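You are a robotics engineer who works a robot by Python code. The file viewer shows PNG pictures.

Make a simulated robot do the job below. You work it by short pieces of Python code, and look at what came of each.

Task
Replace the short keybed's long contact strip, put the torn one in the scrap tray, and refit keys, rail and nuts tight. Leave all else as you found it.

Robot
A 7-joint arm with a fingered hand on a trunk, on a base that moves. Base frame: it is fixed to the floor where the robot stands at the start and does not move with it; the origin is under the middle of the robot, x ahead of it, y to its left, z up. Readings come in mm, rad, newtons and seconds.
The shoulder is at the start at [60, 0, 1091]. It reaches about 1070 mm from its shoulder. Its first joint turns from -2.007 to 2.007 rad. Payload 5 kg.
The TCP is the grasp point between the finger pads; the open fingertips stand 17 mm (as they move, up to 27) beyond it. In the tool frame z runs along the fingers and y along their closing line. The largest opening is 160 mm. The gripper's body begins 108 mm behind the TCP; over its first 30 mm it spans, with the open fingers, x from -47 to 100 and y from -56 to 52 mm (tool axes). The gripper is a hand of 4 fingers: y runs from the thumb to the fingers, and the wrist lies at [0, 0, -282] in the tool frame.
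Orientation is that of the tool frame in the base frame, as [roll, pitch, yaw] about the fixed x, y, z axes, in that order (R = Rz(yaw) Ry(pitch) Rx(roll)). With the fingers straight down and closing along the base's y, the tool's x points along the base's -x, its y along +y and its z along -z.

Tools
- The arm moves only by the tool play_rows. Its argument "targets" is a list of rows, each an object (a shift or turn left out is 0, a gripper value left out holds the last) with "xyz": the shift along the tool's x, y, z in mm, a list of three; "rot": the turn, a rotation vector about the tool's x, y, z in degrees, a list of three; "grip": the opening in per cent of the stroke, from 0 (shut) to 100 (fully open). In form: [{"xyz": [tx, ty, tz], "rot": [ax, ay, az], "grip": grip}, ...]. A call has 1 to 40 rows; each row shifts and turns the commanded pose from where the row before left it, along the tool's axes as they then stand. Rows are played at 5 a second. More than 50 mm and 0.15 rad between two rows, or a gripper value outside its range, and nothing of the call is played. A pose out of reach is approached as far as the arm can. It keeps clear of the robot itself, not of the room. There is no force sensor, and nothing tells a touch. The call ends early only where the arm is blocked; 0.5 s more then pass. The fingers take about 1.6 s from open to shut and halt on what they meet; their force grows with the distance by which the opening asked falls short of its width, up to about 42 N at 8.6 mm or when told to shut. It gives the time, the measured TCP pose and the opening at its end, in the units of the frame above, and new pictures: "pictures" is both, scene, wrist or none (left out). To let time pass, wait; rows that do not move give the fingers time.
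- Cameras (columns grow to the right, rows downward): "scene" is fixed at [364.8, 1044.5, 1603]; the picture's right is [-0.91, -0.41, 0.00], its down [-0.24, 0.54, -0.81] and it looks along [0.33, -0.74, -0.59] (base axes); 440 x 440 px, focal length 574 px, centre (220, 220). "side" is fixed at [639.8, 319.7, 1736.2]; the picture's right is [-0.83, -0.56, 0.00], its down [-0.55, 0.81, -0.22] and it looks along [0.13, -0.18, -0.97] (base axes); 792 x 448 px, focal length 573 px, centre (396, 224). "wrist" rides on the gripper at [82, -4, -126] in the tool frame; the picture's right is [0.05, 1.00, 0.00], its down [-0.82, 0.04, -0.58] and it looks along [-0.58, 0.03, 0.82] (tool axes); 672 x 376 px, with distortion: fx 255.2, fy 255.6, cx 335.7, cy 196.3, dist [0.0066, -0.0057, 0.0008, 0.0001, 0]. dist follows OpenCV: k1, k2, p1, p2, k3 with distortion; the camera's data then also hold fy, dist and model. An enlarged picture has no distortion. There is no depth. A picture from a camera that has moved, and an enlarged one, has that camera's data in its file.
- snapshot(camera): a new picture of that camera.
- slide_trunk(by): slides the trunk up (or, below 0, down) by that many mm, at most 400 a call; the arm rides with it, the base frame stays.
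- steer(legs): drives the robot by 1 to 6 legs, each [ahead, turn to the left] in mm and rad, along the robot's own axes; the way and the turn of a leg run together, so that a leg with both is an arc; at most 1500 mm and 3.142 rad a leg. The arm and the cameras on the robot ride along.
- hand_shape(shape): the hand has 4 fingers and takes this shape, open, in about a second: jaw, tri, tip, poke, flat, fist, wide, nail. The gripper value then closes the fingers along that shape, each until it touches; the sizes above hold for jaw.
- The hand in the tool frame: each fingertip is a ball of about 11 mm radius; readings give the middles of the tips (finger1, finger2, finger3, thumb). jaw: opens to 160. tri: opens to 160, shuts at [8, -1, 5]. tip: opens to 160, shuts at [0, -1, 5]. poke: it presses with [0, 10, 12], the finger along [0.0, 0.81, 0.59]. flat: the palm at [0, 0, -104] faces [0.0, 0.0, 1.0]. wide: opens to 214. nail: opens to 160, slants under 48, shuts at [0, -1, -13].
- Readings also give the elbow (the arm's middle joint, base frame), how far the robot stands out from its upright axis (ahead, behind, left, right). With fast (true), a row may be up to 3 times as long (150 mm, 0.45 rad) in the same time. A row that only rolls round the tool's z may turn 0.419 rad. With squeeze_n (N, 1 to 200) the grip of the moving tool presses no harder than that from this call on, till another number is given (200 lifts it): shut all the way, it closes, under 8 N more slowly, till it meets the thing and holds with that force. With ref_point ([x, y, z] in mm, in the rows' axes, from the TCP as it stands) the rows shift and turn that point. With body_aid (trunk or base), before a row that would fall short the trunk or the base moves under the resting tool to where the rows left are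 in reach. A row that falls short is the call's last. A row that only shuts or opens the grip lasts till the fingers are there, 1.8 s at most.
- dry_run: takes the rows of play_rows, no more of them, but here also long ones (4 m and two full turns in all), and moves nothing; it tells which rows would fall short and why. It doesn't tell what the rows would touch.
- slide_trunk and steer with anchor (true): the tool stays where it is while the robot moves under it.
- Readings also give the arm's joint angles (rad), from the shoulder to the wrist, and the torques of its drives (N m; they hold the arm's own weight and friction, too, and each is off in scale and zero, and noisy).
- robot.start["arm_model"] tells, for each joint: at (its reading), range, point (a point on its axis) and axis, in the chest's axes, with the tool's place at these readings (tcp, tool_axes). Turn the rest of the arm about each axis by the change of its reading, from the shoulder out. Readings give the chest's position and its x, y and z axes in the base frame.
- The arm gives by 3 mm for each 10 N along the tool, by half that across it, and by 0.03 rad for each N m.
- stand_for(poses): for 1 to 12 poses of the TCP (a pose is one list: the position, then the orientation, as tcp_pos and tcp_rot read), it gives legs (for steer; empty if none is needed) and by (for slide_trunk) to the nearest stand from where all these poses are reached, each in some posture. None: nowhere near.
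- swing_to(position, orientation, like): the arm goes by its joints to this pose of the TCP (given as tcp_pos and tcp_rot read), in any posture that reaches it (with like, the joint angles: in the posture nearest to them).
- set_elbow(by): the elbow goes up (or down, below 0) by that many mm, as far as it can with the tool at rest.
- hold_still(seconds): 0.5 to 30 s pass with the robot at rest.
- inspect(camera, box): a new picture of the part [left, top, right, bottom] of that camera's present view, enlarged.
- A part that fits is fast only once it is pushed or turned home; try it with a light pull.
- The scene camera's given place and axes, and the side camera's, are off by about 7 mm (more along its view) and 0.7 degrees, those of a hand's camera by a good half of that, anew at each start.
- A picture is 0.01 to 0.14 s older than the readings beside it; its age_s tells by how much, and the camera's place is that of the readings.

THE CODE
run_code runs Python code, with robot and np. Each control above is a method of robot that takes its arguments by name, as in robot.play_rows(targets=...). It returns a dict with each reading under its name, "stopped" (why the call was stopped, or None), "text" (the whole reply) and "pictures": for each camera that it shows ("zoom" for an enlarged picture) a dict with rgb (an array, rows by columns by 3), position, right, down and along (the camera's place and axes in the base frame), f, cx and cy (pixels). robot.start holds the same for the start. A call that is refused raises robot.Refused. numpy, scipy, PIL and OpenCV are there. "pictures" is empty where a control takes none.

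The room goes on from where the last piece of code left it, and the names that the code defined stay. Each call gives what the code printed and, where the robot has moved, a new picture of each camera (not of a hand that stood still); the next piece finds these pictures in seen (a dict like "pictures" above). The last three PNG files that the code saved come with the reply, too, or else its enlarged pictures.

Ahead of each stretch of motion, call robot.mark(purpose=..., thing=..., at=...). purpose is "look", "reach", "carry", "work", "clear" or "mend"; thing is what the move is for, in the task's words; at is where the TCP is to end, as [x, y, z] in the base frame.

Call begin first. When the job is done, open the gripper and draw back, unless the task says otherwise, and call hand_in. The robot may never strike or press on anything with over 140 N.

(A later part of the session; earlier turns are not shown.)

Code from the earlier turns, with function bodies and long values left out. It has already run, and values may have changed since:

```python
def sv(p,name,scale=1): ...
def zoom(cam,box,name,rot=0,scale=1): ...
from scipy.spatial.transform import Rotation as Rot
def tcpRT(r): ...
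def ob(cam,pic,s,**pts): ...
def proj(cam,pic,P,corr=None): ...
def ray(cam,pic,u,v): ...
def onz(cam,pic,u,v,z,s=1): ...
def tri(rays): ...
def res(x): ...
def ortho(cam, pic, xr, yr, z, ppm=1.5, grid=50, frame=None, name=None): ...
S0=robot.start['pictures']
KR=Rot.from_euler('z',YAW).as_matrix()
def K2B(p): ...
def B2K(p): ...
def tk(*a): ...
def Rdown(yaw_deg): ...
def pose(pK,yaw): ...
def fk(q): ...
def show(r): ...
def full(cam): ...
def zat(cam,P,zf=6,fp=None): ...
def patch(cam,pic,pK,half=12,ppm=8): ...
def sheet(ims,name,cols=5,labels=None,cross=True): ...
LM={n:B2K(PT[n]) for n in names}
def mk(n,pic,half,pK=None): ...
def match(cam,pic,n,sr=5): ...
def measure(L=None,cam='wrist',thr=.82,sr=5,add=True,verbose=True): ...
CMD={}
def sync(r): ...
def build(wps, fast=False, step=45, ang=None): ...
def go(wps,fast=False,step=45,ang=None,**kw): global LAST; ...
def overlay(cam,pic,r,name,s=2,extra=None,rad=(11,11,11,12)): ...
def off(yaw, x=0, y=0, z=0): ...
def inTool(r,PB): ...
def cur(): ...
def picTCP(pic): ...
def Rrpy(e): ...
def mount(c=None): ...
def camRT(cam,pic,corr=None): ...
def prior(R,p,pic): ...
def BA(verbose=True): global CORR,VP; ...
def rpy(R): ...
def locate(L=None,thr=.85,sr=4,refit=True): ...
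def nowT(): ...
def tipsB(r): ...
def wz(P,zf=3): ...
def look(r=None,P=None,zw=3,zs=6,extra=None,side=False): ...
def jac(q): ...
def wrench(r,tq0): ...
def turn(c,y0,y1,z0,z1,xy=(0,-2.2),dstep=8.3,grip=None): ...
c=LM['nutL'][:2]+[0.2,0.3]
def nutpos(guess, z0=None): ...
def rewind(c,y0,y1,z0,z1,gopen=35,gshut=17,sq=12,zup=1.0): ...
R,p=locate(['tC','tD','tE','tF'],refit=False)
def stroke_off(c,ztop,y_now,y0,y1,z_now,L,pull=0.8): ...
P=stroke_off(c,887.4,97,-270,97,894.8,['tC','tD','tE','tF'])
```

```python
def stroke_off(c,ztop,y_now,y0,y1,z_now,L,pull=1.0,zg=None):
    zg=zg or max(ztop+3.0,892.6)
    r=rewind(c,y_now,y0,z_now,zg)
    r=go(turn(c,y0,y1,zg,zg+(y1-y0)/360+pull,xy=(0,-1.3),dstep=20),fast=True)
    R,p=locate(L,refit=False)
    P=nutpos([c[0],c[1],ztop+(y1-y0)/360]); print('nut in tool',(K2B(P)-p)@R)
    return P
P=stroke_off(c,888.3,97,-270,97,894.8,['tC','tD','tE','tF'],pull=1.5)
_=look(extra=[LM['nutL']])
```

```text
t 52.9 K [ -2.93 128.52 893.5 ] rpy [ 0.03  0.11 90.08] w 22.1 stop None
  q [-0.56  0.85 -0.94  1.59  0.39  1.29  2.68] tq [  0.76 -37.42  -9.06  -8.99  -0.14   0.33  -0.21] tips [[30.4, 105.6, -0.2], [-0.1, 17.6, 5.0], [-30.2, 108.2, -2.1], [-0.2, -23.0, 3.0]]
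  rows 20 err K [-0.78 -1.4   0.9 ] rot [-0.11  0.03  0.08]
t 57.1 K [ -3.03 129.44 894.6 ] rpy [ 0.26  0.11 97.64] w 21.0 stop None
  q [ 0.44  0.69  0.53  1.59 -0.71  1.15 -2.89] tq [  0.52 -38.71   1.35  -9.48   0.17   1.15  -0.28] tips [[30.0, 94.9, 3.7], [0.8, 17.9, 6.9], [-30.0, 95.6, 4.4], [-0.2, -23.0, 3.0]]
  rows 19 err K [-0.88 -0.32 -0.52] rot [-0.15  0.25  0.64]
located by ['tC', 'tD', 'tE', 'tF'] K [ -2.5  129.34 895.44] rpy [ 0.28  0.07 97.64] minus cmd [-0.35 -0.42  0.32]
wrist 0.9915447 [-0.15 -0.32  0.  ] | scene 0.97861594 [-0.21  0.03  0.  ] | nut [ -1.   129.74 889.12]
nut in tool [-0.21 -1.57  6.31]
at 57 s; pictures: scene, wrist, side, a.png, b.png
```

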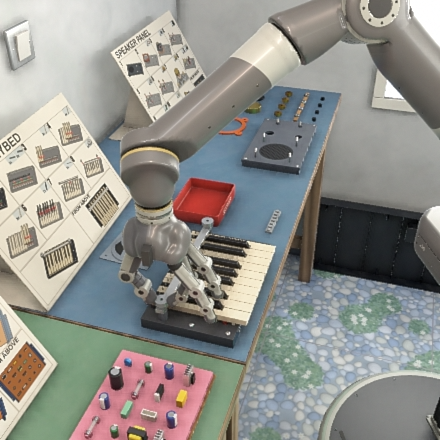

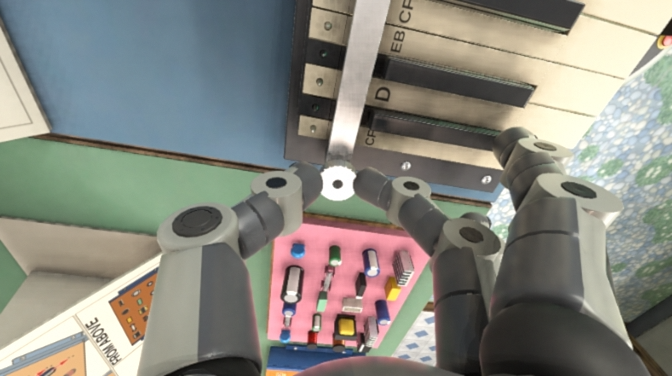

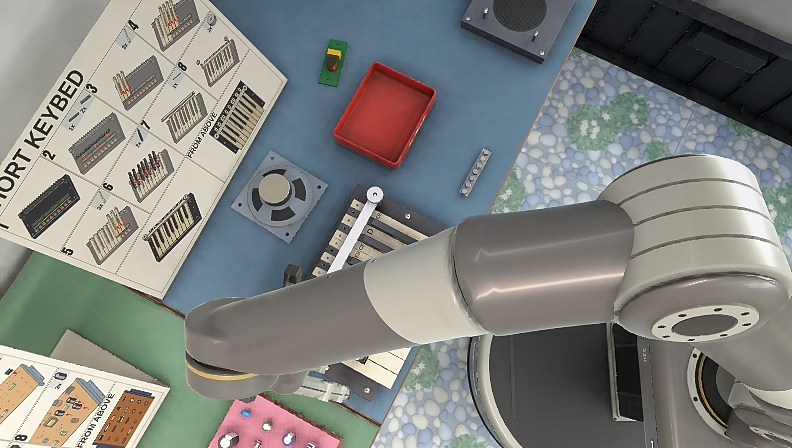

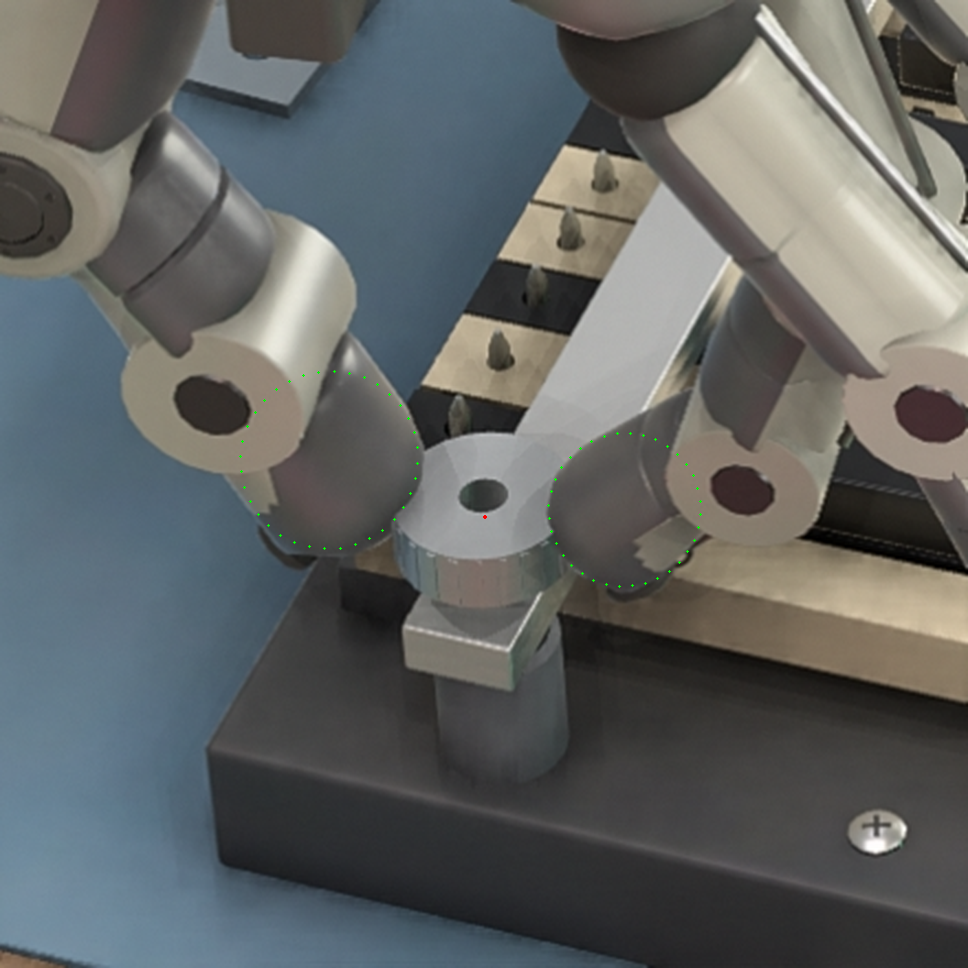

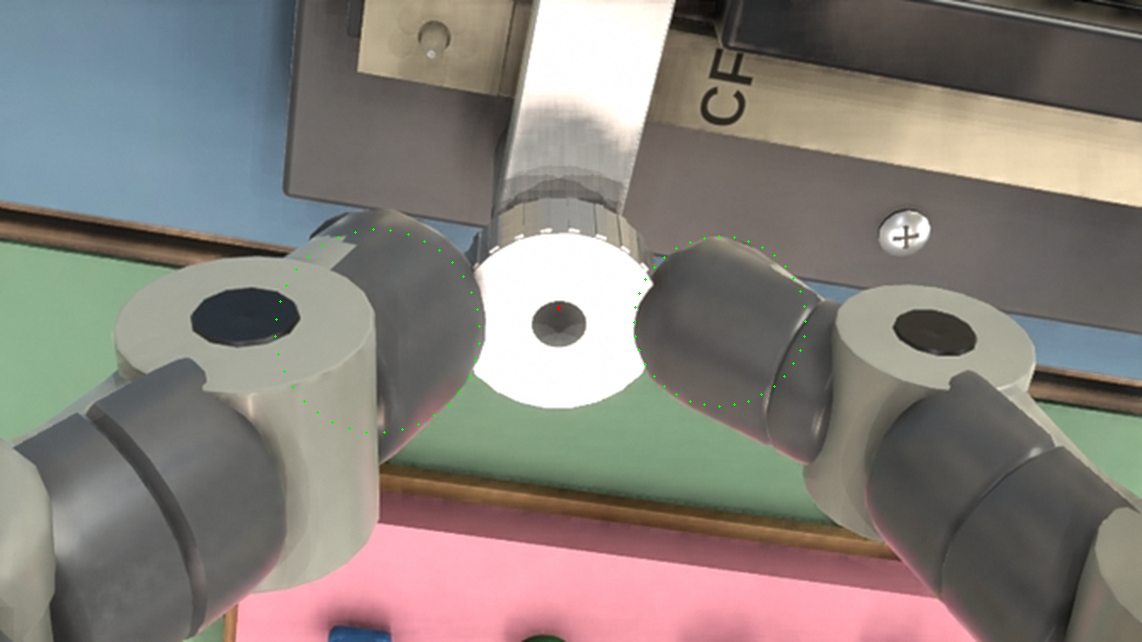

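```python
zt=P[2]
for k in range(3):
    P=stroke_off(c,zt,97,-270,97,cur()[2],['tC','tD','tE','tF'],pull=1.5)
    dz=P[2]-zt; zt=P[2]; print('=== rise',dz,'top',zt)
    if not(0.6<dz<1.25): break
_=look(extra=[LM['nutL']])
```

```text
t 62.6 K [ -0.88 128.89 893.3 ] rpy [ 0.03 -0.4  90.48] w 24.0 stop None
  q [-0.56  0.84 -0.93  1.6   0.39  1.28  2.68] tq [  0.73 -37.66  -8.87  -8.91  -0.16   0.44  -0.26] tips [[30.7, 110.1, -3.7], [-0.1, 17.6, 5.0], [-30.6, 106.9, -0.6], [-0.1, -23.5, 2.8]]
  rows 20 err K [ 1.28 -1.03  0.7 ] rot [0.4  0.04 0.48]
t 66.9 K [ -2.49 127.97 895.  ] rpy [-0.09  0.23 97.75] w 22.7 stop None
  q [ 0.45  0.69  0.54  1.59 -0.72  1.14 -2.88] tq [  0.56 -38.79   0.98  -9.87   0.     0.24  -0.21] tips [[30.4, 97.5, 4.4], [-0.1, 17.6, 5.0], [-30.3, 103.0, 1.2], [0.1, -22.7, 3.0]]
  rows 19 err K [-0.35 -1.79 -0.12] rot [-0.22 -0.12  0.75]
located by ['tC', 'tD', 'tE', 'tF'] K [ -2.51 128.65 895.49] rpy [-0.04  0.18 97.69] minus cmd [-0.37 -1.11  0.37]
wrist 0.99328876 [-0.99  0.03  0.  ] | scene 0.9830506 [-0.16 -1.92  0.  ] | nut [ -1.63 129.19 891.38]
nut in tool [-0.44 -0.94  4.11]
=== rise 2.2604704791248196 top 891.3764622884106
at 67 s; pictures: scene, wrist, side, a.png, b.png
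```

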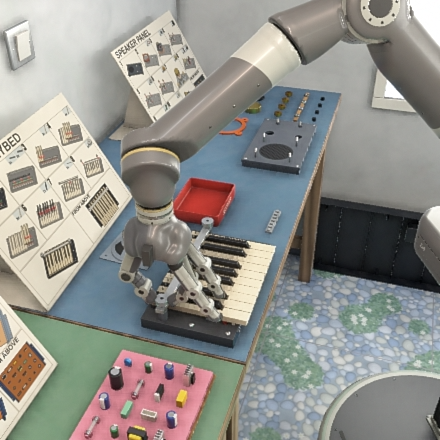

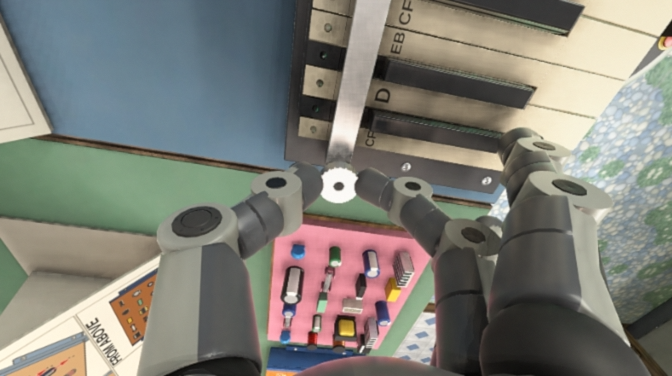

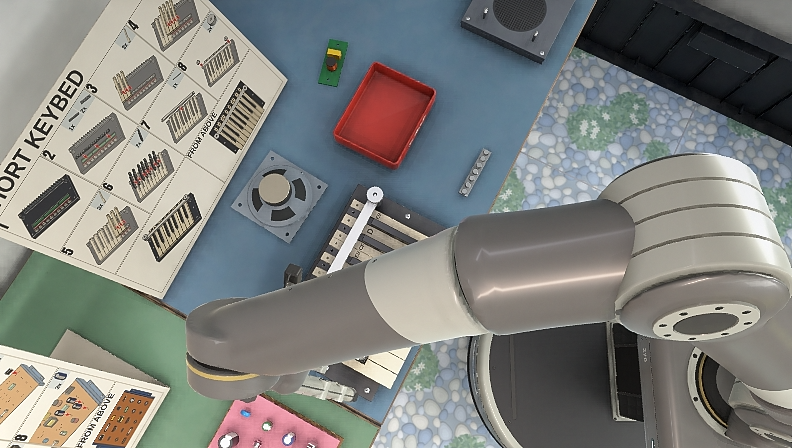

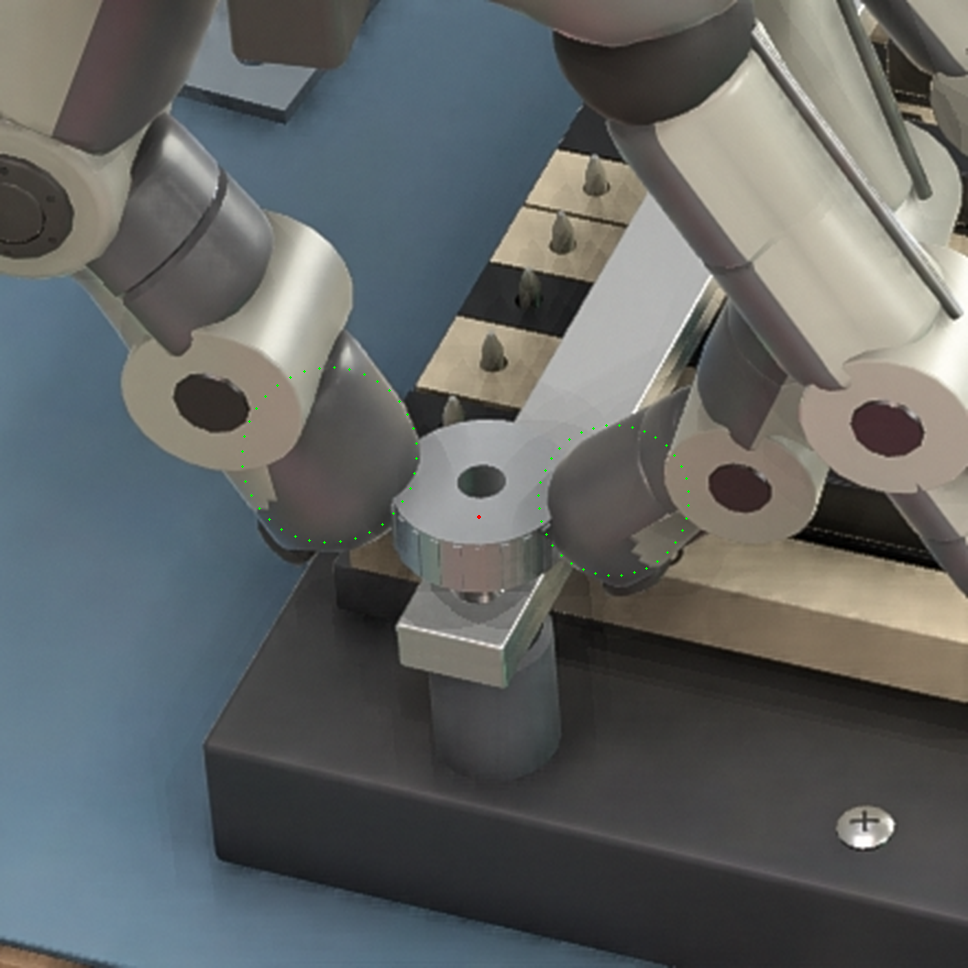

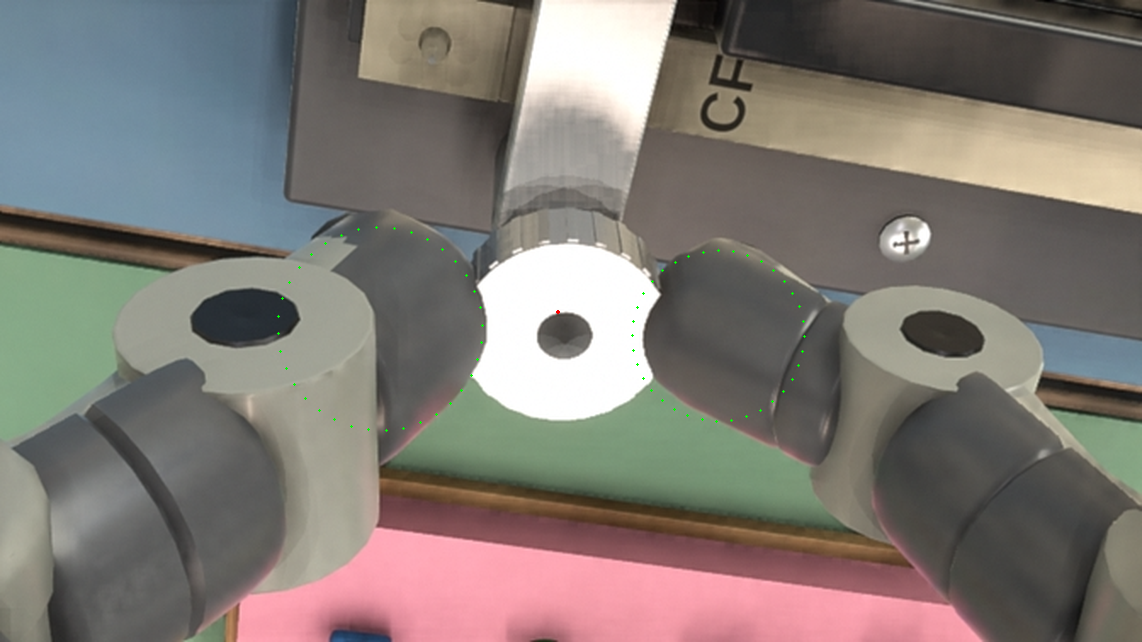

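```python
robot.mark(purpose='carry',thing='left nut',at=list(K2B([-66,-215,840]).round()))
r=go([(cur()+[0,0,8],None,None,2),(cur()+[0,0,30],None,None,2)])
_=look(P=cur()+[0,0,-25],zw=2.5,zs=5)
zk2=robot.inspect(camera='side',box=[330,20,600,230])['pictures']['zoom']
ortho('side',S0['side'],(-200,260),(-540,260),820.2,1.5,grid=20,frame=K2B,name='c.png')
```

```text
t 68.2 K [ -2.2  129.65 925.6 ] rpy [ 0.03  0.06 97.24] w 22.7 stop None
  q [ 0.45  0.65  0.55  1.57 -0.71  1.21 -2.92] tq [  0.08 -37.04   0.93 -10.67  -0.1    0.39  -0.3 ] tips [[30.4, 97.5, 4.4], [-0.1, 17.6, 5.0], [-30.3, 103.0, 1.2], [0.1, -22.7, 3.0]]
  rows 4 err K [-0.05 -0.11  0.48] rot [-0.06  0.03  0.24]
at 68 s; pictures: scene, wrist, side, a.png, b.png, c.png
```

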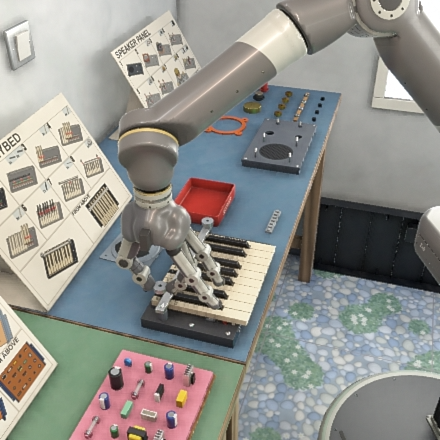

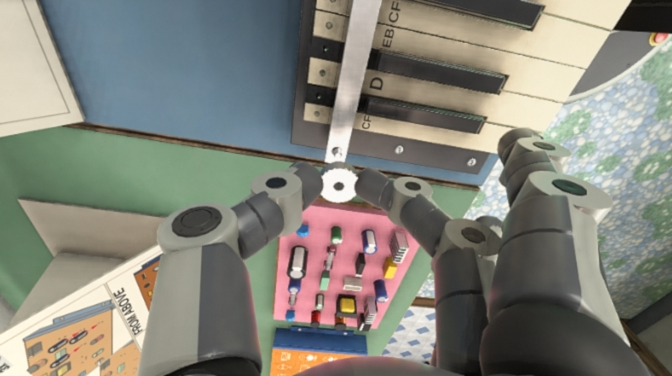

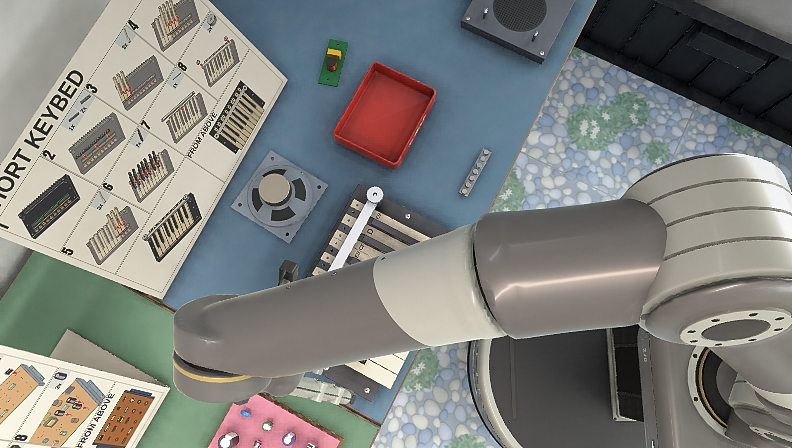

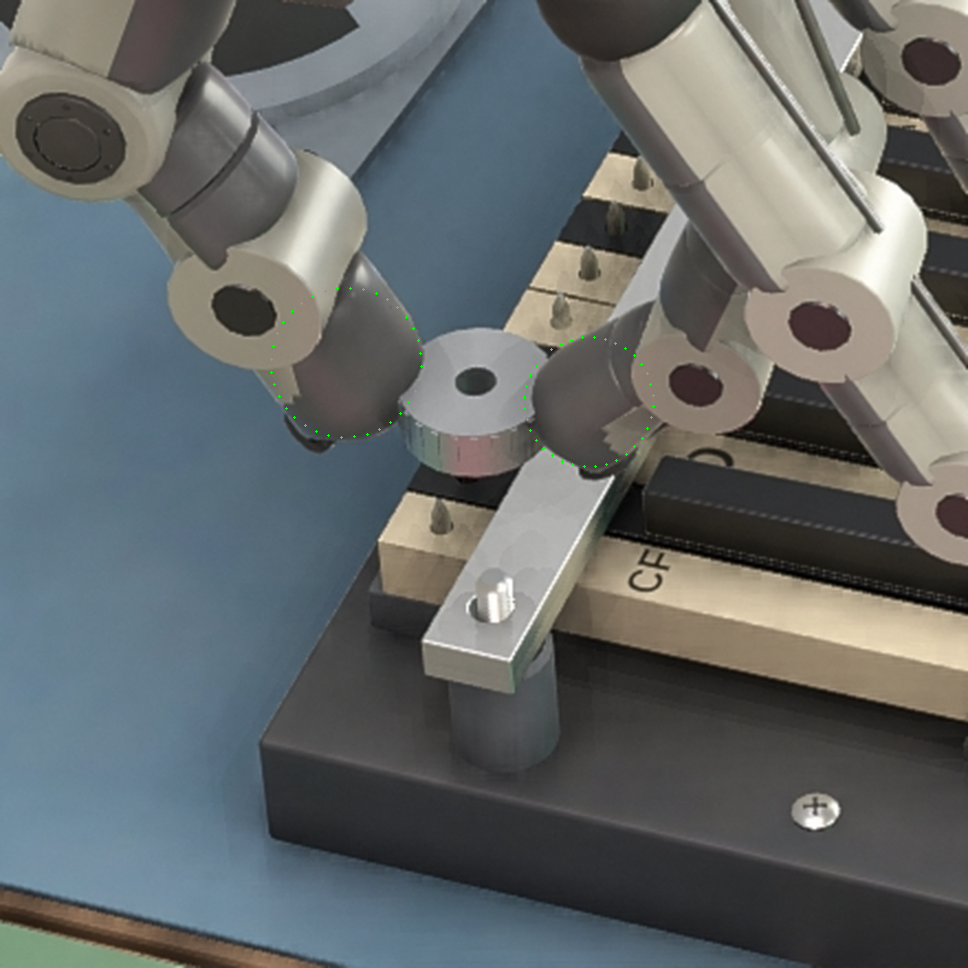

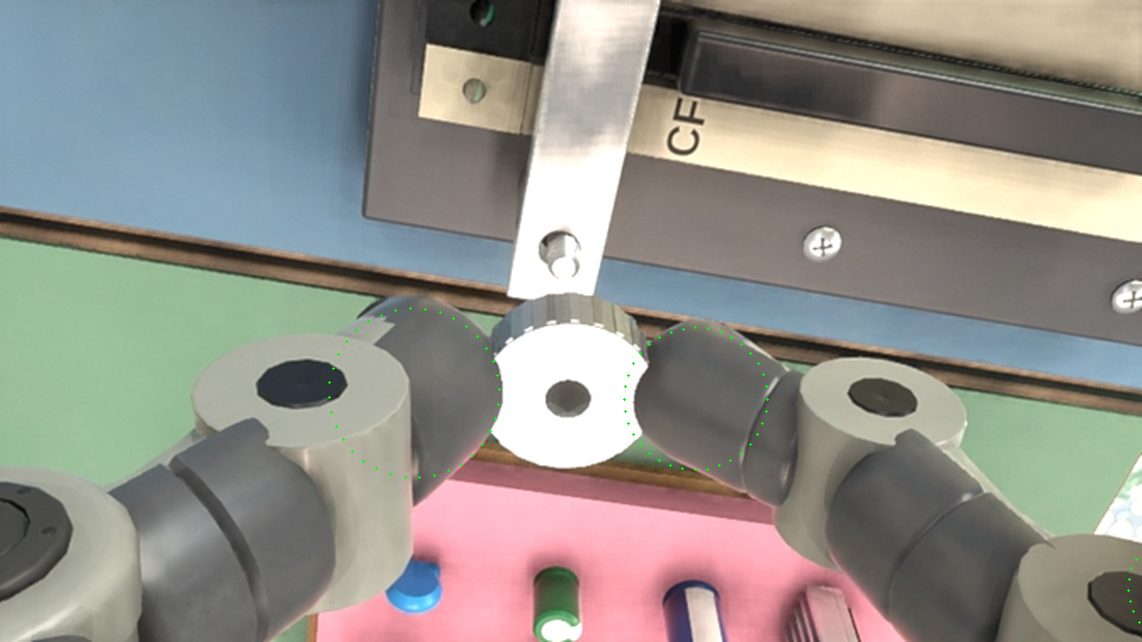

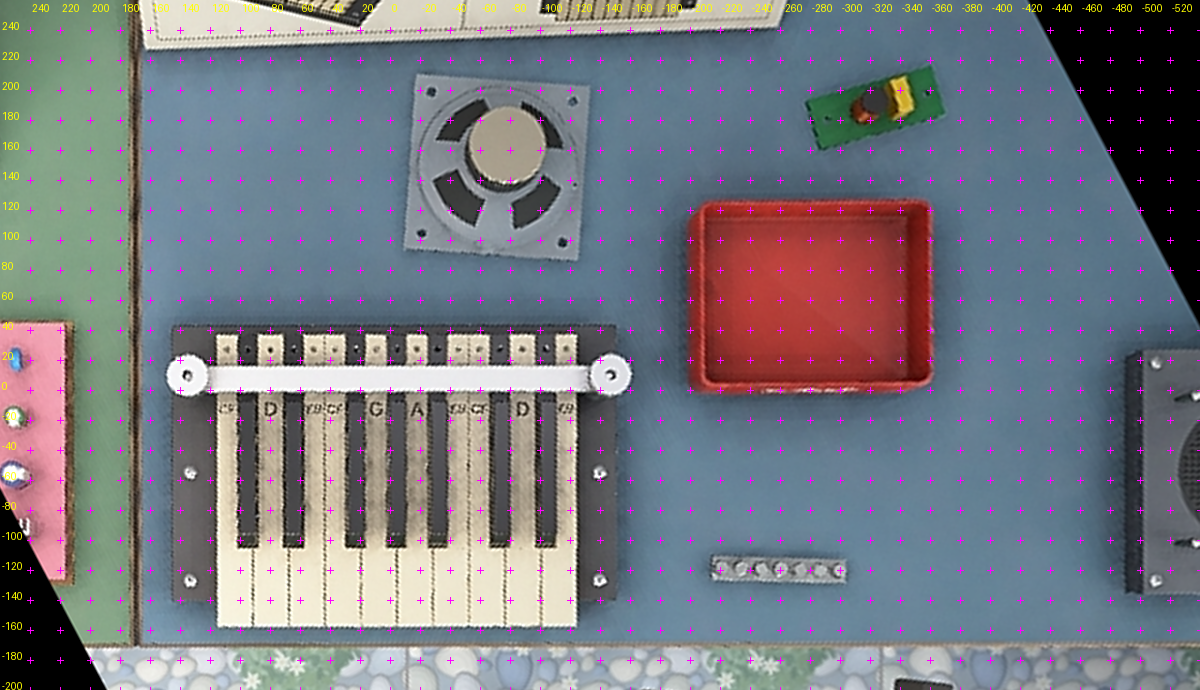

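```python
def path(p0,p1,y0,y1,n,grip=None,ease=False):
    W=[]
    for i in range(1,n+1):
        s=i/n
        W.append((np.array(p0)+(np.array(p1,float)-p0)*s,y0+(y1-y0)*s,grip,1))
    return W
PN={'L':np.array([-66,-216.]),'R':np.array([-66,-183.])}
p0=cur(); tg=np.array([*PN['L'],0])-off(-270,y=-1.3)
r=go(path(p0,tg+[-0,12,915],97,-262,17)+[(tg+[0,0,890],-270,None,1),(tg+[0,0,865],-270,None,1),(tg+[0,0,850],-270,None,1)],fast=True,ang=25)
R,p=locate(['scrRR','scrFR','kFR','tE2','tD2','g9'],refit=True)
_=look(zw=2.5,zs=5,side=5)
```

```text
t 72.6 K [ -64.86 -217.99  850.2 ] rpy [-0.03  0.   90.71] w 20.0 stop None
  q [ 0.04  0.64 -0.81  1.98  0.41  0.93  2.14] tq [  0.03 -30.16  -6.8   -8.15  -0.17   0.13  -0.25] tips [[30.4, 97.5, 4.4], [-0.2, 19.2, 5.7], [-30.4, 102.5, 2.2], [-0.2, -21.5, 3.3]]
  rows 20 err K [ 2.44 -1.99  0.2 ] rot [ 0.   -0.03  0.71]
cost 58.9 n 133 wrist corr [-4.27 -0.77 -2.33  0.28  0.48  0.  ]
{'nutL': [-1.03, 129.87, 885.49], 'nutR': [-0.26, -131.83, 885.5], 'scrFL': [-126.84, 131.3, 844.9], 'scrFR': [-126.06, -134.23, 844.9], 'tD': [-19.0, 78.61, 864.13], 'tD2': [-18.57, -80.84, 864.09], 'tG': [-18.86, 12.02, 864.17], 'kFL': [-156.62, 112.11, 863.94], 'cFL': [-140.4, 142.31, 842.62]}
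located by ['tE2'] K [ -65.94 -217.8   850.17] rpy [-0.    0.01 90.65] minus cmd [ 1.36 -1.8   0.17]
at 73 s; pictures: scene, wrist, side, a.png, b.png, c.png
```

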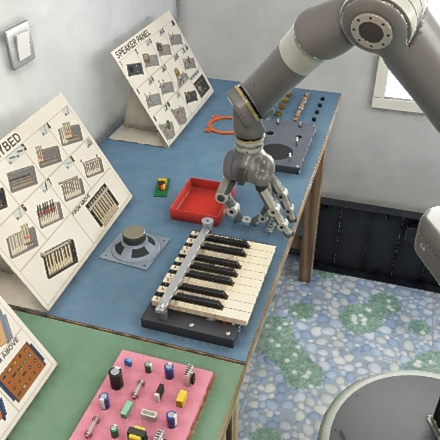

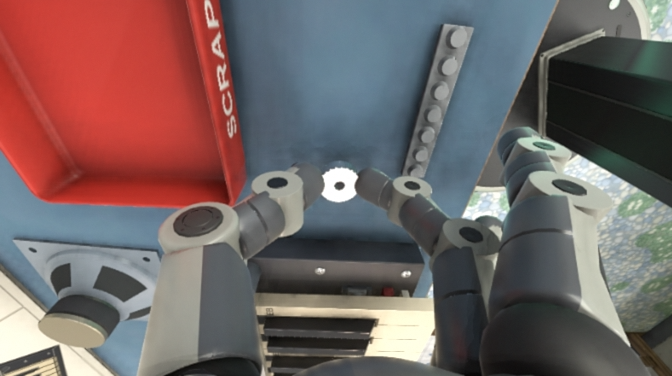

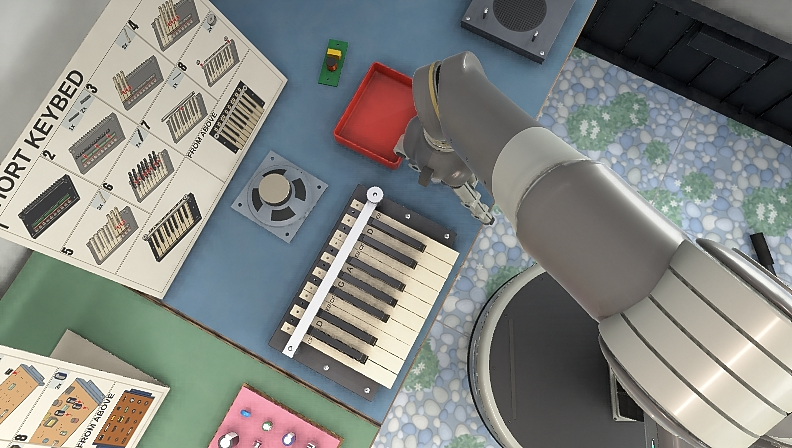

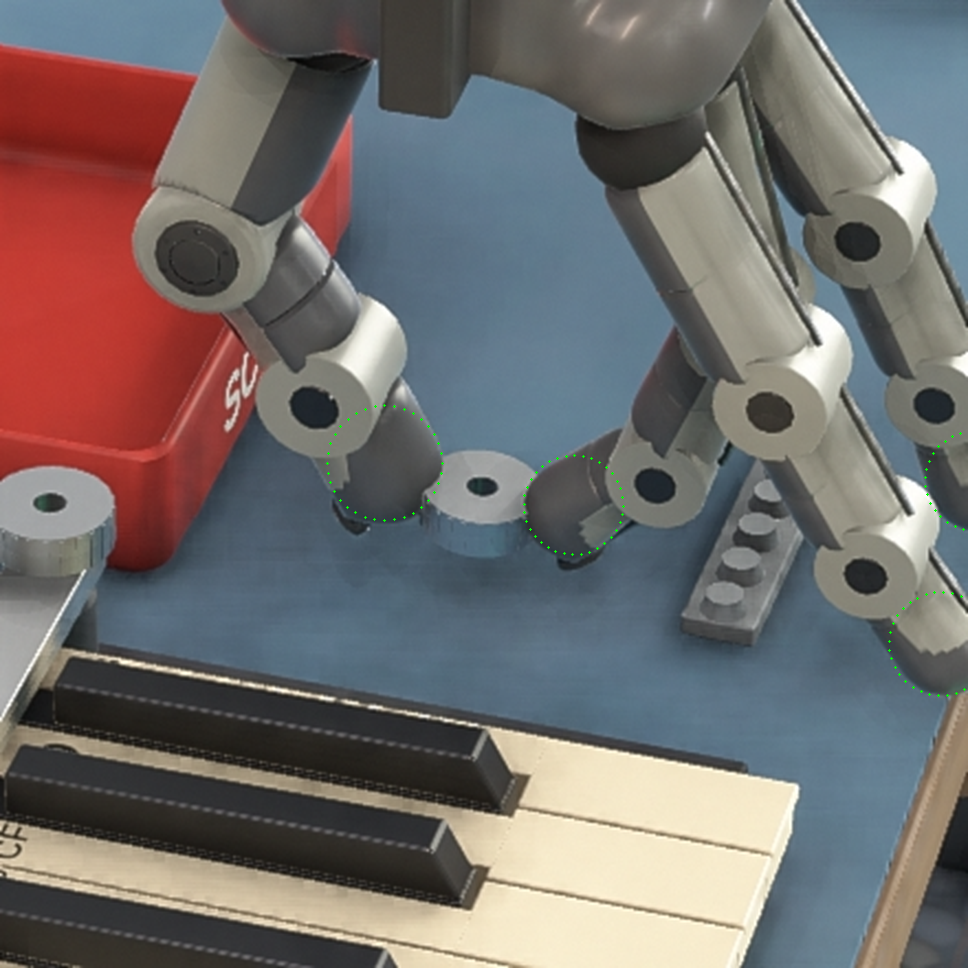

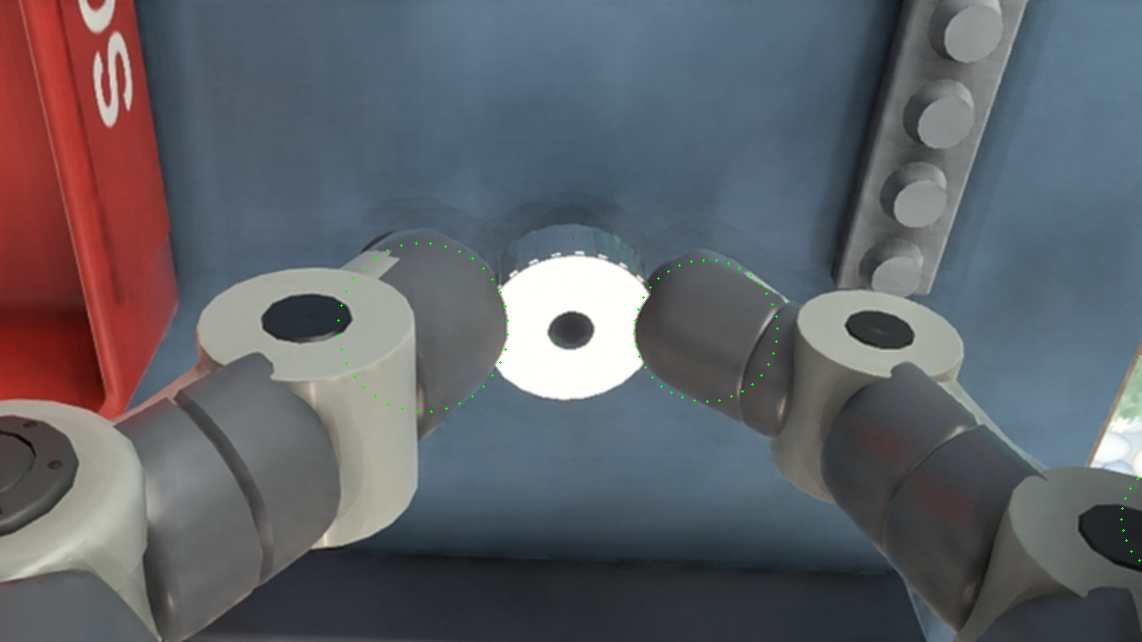

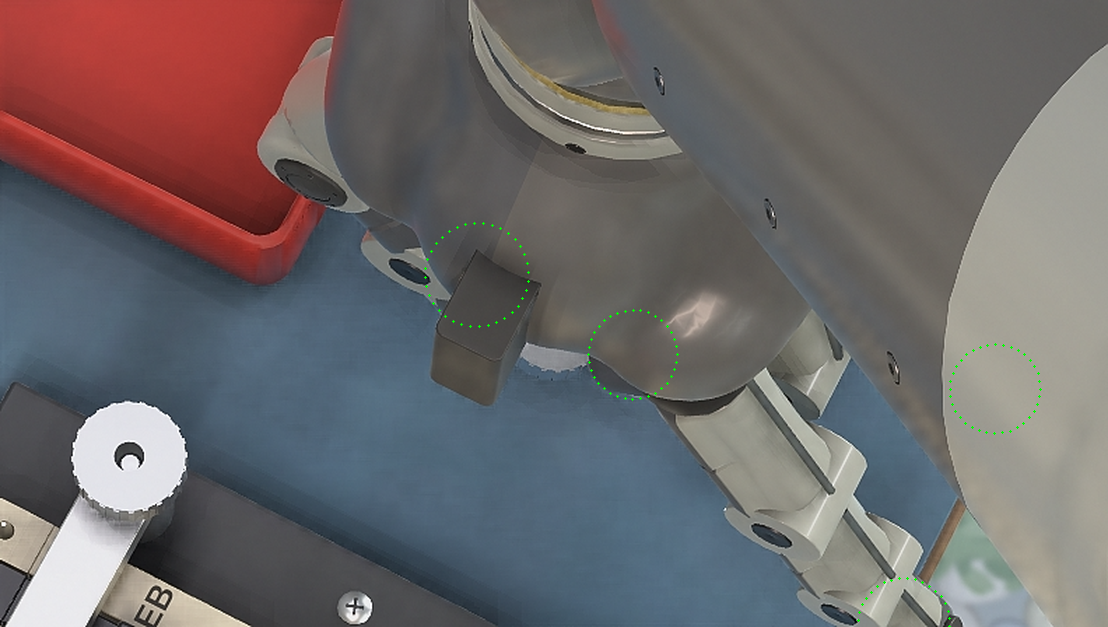

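```python
def shiftCMD(dp,dyaw=0,about=None):
    Rz=Rot.from_euler('z',dyaw,degrees=True).as_matrix(); a=CMD['p'] if about is None else K2B(about)
    CMD['p']=Rz@(CMD['p']-a)+a+KR@np.array(dp,float); CMD['R']=Rz@CMD['R']
shiftCMD([-0.2,-0.8,0.35],0.3,[-1,130,890])
P1=nutpos([-65,-217.5,846]); R,p=nowT(); print('in tool',(K2B(P1)-p)@R)
r=go([(np.array([*cur()[:2],843]),None,None,1),(np.array([*cur()[:2],839.3]),None,None,2)])
P2=nutpos(P1+[0,0,-11]); R,p=nowT(); print('in tool',(K2B(P2)-p)@R)
_=look(zw=3,zs=6)
```

```text
wrist 0.99106604 [-0.52 -0.06  0.  ] | scene 0.97873473 [-0.85  1.06  0.  ] | nut [ -65.6  -217.21  845.43]
in tool [-0.58 -0.34  4.74]
t 73.5 K [ -66.73 -217.58  840.2 ] rpy [-0.03  0.   90.19] w 20.0 stop None
  q [ 0.05  0.66 -0.79  1.98  0.43  0.91  2.14] tq [  0.63 -30.1   -6.57  -8.02  -0.15   0.24  -0.22] tips [[30.4, 97.5, 4.4], [-0.2, 19.2, 5.7], [-30.4, 102.5, 2.2], [-0.2, -21.5, 3.3]]
  rows 3 err K [-1.04 -0.44  0.9 ] rot [ 0.   -0.03 -0.11]
wrist 0.9920428 [-0.6   1.35  0.  ] | scene 0.9806067 [-0.25  1.21  0.  ] | nut [ -66.04 -215.89  834.53]
in tool [-1.02 -0.54  5.34]
at 74 s; pictures: scene, wrist, side, a.png, b.png
```

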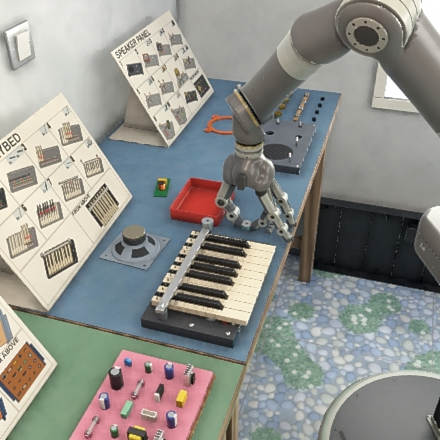

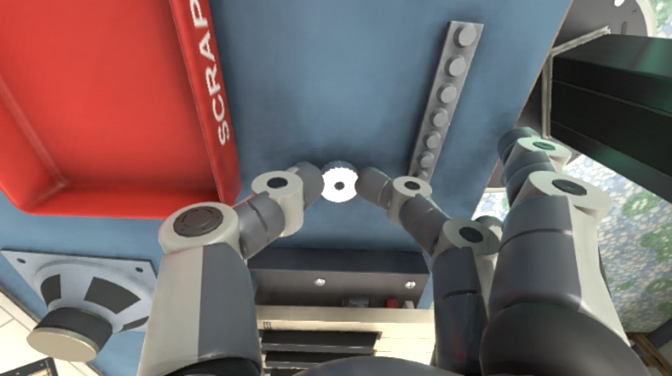

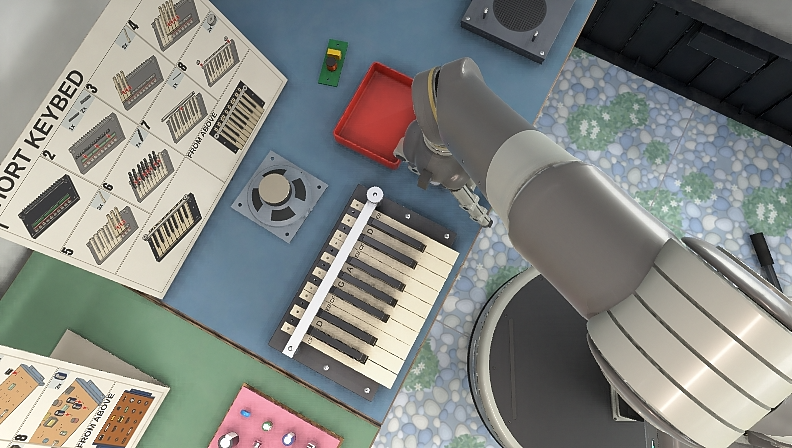

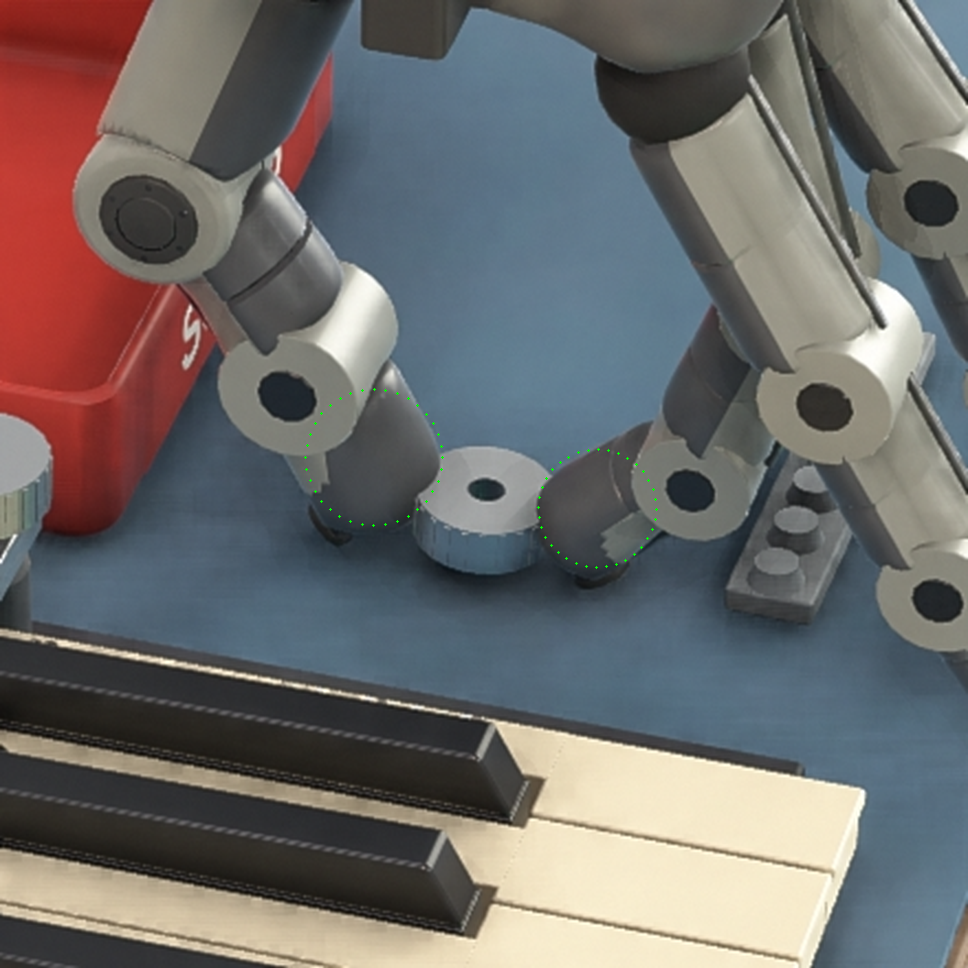

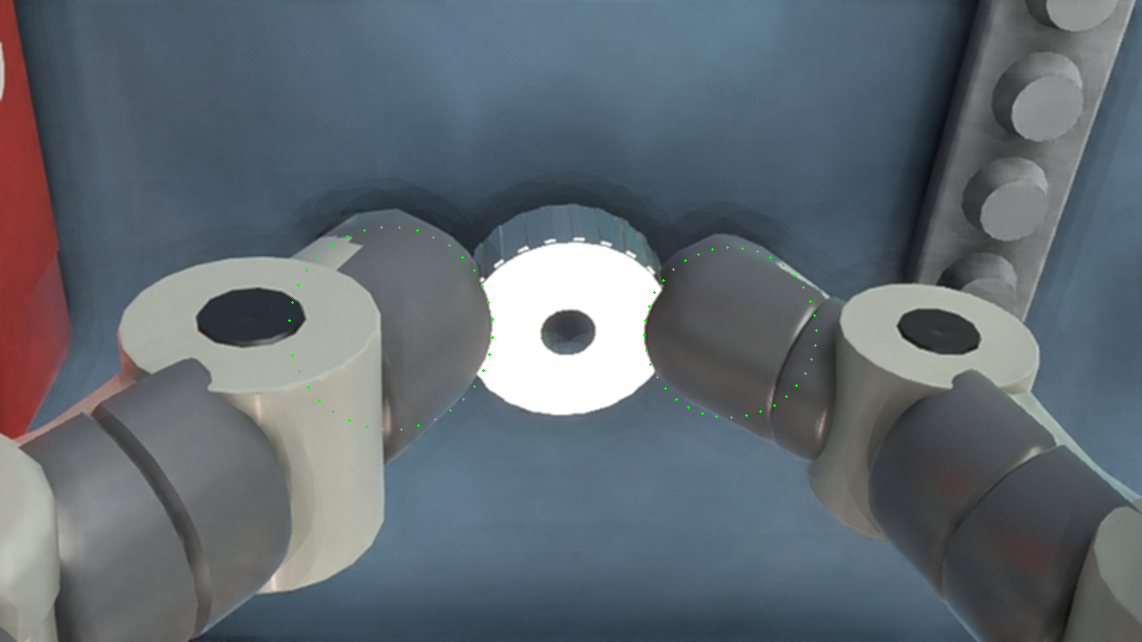

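```python
robot.mark(purpose='clear',thing='left nut',at=list(K2B([-66,-216,880]).round()))
r=go([(cur()+[0,0,-1.2],None,None,1),(None,None,None,1),(None,None,27,1),(None,None,34,1),(cur()+[0,0,25],None,36,1)])
cR=LM['nutR'][:2].copy()
robot.mark(purpose='reach',thing='right nut',at=list(K2B([*cR,893]).round()))
tg=np.array([*cR,0])-off(-295,y=-1.3)
r=go([(cur()+[0,0,35],-275,38,1),(tg+[-25,-30,925],-285,38,2),(tg+[0,0,918],-295,38,2),(tg+[0,0,900],-295,36,2)])
R,p=locate(['nutR','scrRR','scrFR','kFR','tE2','tD2','g9','tC2','tB'],refit=True)
print('nut in tool',(K2B(LM['nutR'])-p)@R)
PL=nutpos([-66,-216,834])
_=look(zw=3,zs=6,extra=[LM['nutR']])
```

```text
t 75.6 K [ -66.32 -216.62  863.5 ] rpy [-0.09  0.   90.19] w 34.7 stop None
  q [ 0.02  0.62 -0.83  1.98  0.38  0.96  2.15] tq [  1.03 -29.43  -6.73  -8.24  -0.21   0.28  -0.24] tips [[30.6, 121.1, -11.1], [0.6, 22.8, 5.1], [-30.1, 120.8, -11.1], [0.0, -27.8, 2.9]]
  rows 5 err K [-0.63  0.52 -0.8 ] rot [ 0.   -0.09 -0.11]
t 77.5 K [  -1.91 -131.87  899.3 ] rpy [-0.09  0.   64.98] w 36.0 stop None
  q [-0.18  0.72 -0.95  1.78  0.37  1.18  2.7 ] tq [  0.79 -32.57  -8.08  -8.27  -0.04   0.18  -0.26] tips [[29.9, 122.5, -12.1], [0.2, 27.9, 5.7], [-30.2, 123.6, -15.3], [0.1, -29.9, 4.1]]
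  rows 7 err K [-0.47 -0.59 -0.7 ] rot [-0.04 -0.08 -0.02]
cost 59.9 n 135 wrist corr [-4.26 -0.92 -2.27  0.29  0.47  0.01]
{'nutL': [-1.01, 129.85, 885.15], 'nutR': [-0.26, -132.24, 885.13], 'scrFL': [-126.96, 131.29, 844.53], 'scrFR': [-126.21, -134.57, 844.52], 'tD': [-19.01, 78.52, 863.79], 'tD2': [-18.59, -81.13, 863.77], 'tG': [-18.88, 11.85, 863.84], 'kFL': [-156.78, 112.08, 863.59], 'cFL': [-140.54, 142.31, 842.24]}
located by ['nutR', 'tB'] K [  -1.42 -131.44  899.8 ] rpy [-0.11  0.06 64.99] minus cmd [ 0.02 -0.16 -0.2 ]
nut in tool [ 0.22 -1.36 14.67]
wrist 0 None | scene 0.97824335 [0.07 1.8  0.  ] | nut (on the given axis) [ -65.75 -215.93  832.76]
at 77 s; pictures: scene, wrist, side, a.png, b.png
```

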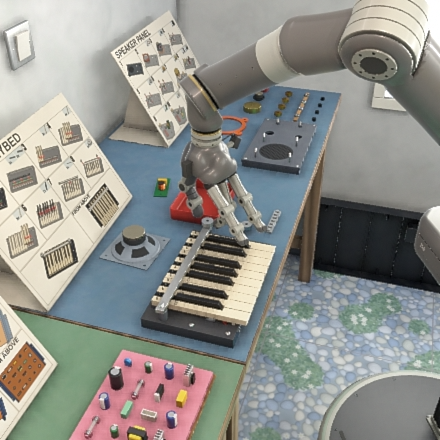

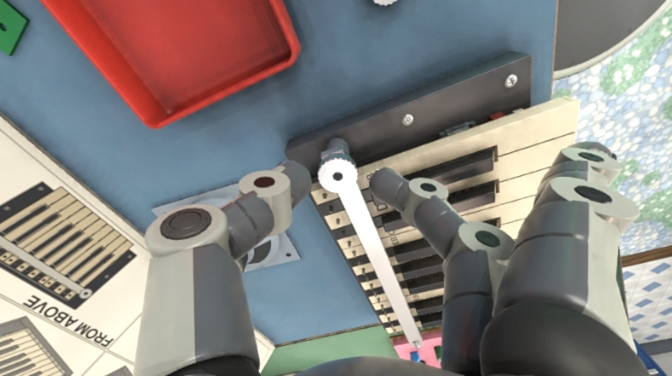

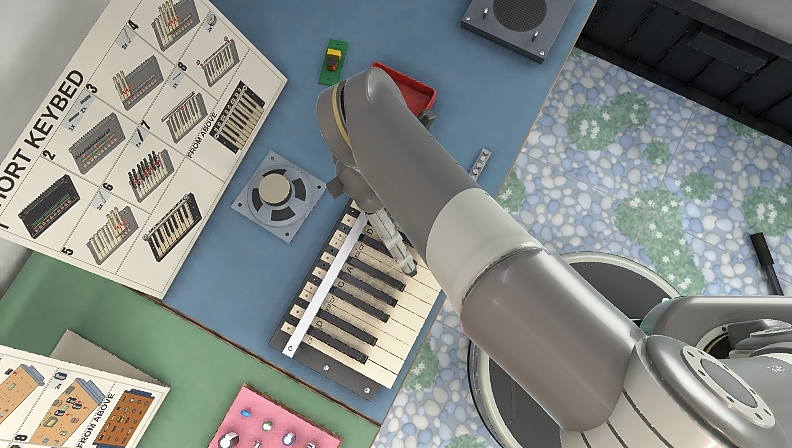

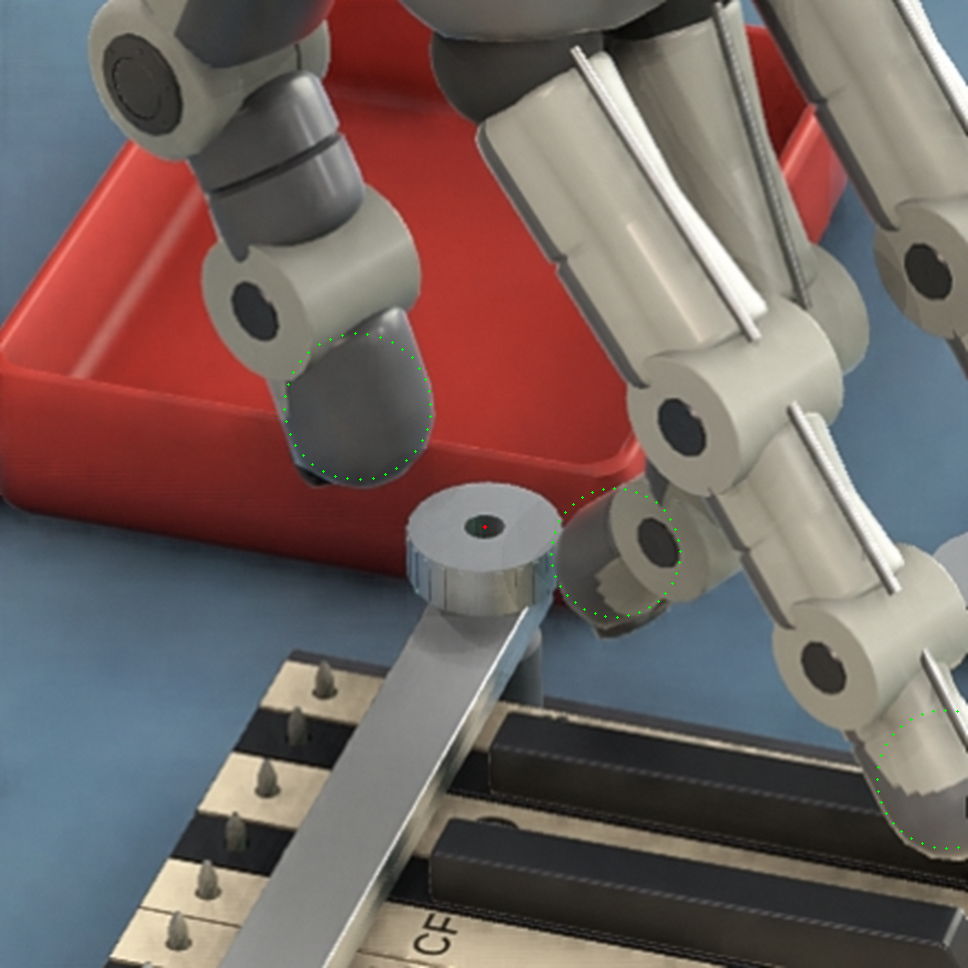

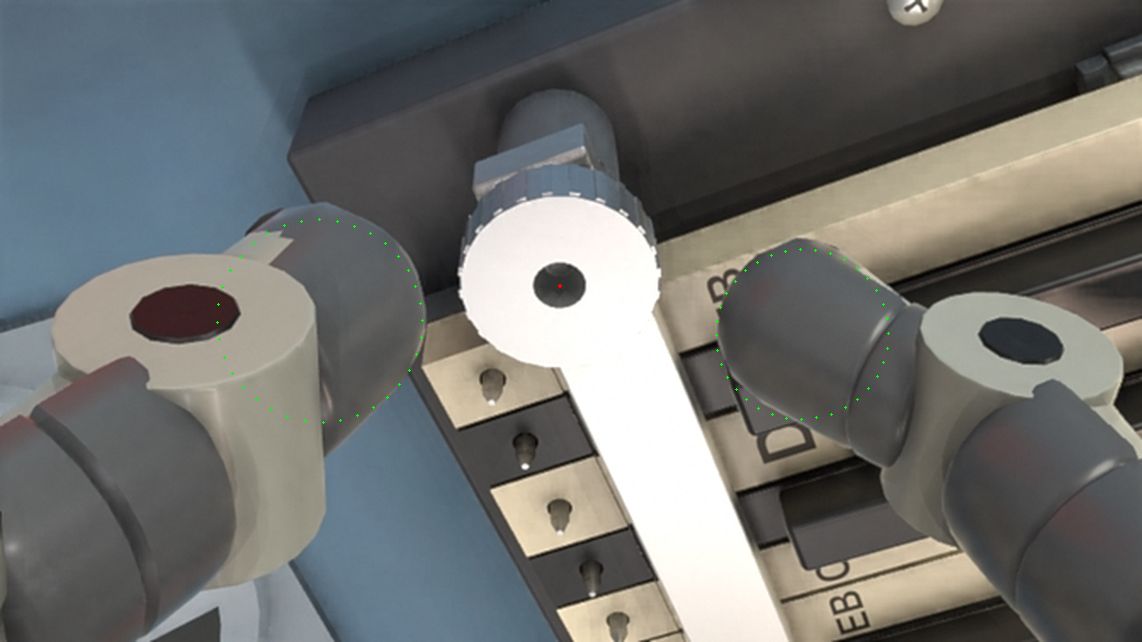

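```python
PN['L']=PL[:2]
robot.mark(purpose='work',thing='right nut',at=list(K2B([*cR,892]).round()))
cR=LM['nutR'][:2].copy(); tg=np.array([*cR,0])-off(-295,y=-1.3)
r=go([(tg+[0,0,891.3],-295,32,2),(None,None,None,1),(None,None,15,1),(None,None,15,1)],squeeze_n=20)
n0=wz(K2B(LM['nutR']),6); tqa=r['joint torques']
r=go(turn(cR,-295,-258,891.3,891.6,xy=(0,-1.3)))
n1=wz(K2B(LM['nutR']),6)
sheet([np.asarray(n0['rgb']),np.asarray(n1['rgb'])],'c.png',2,cross=False)
```

```text
t 79.7 K [  -0.95 -133.18  891.6 ] rpy [-0.15  0.   65.1 ] w 20.2 stop None
  q [-0.18  0.74 -0.94  1.78  0.39  1.16  2.69] tq [  0.44 -32.93  -8.06  -8.4   -0.08   0.61  -0.24] tips [[29.8, 106.1, -0.9], [0.4, 17.4, 4.2], [-29.6, 109.4, -2.4], [-0.5, -22.1, 3.1]]
  rows 5 err K [ 0.49 -1.5   0.3 ] rot [-0.06 -0.13  0.1 ]
t 81.1 K [  -0.71 -133.71  891.9 ] rpy [  0.21   0.23 101.99] w 19.6 stop None
  q [-0.07  0.66 -0.78  1.78  0.27  1.1   2.17] tq [  0.14 -33.26  -6.67  -8.55  -0.19   1.18  -0.25] tips [[30.1, 95.2, 4.0], [0.4, 17.4, 4.2], [-30.3, 95.1, 4.1], [0.5, -22.6, 4.0]]
  rows 5 err K [ 0.82 -1.21  0.3 ] rot [-0.27  0.15 -0.01]
at 81 s; pictures: scene, wrist, side, c.png
```

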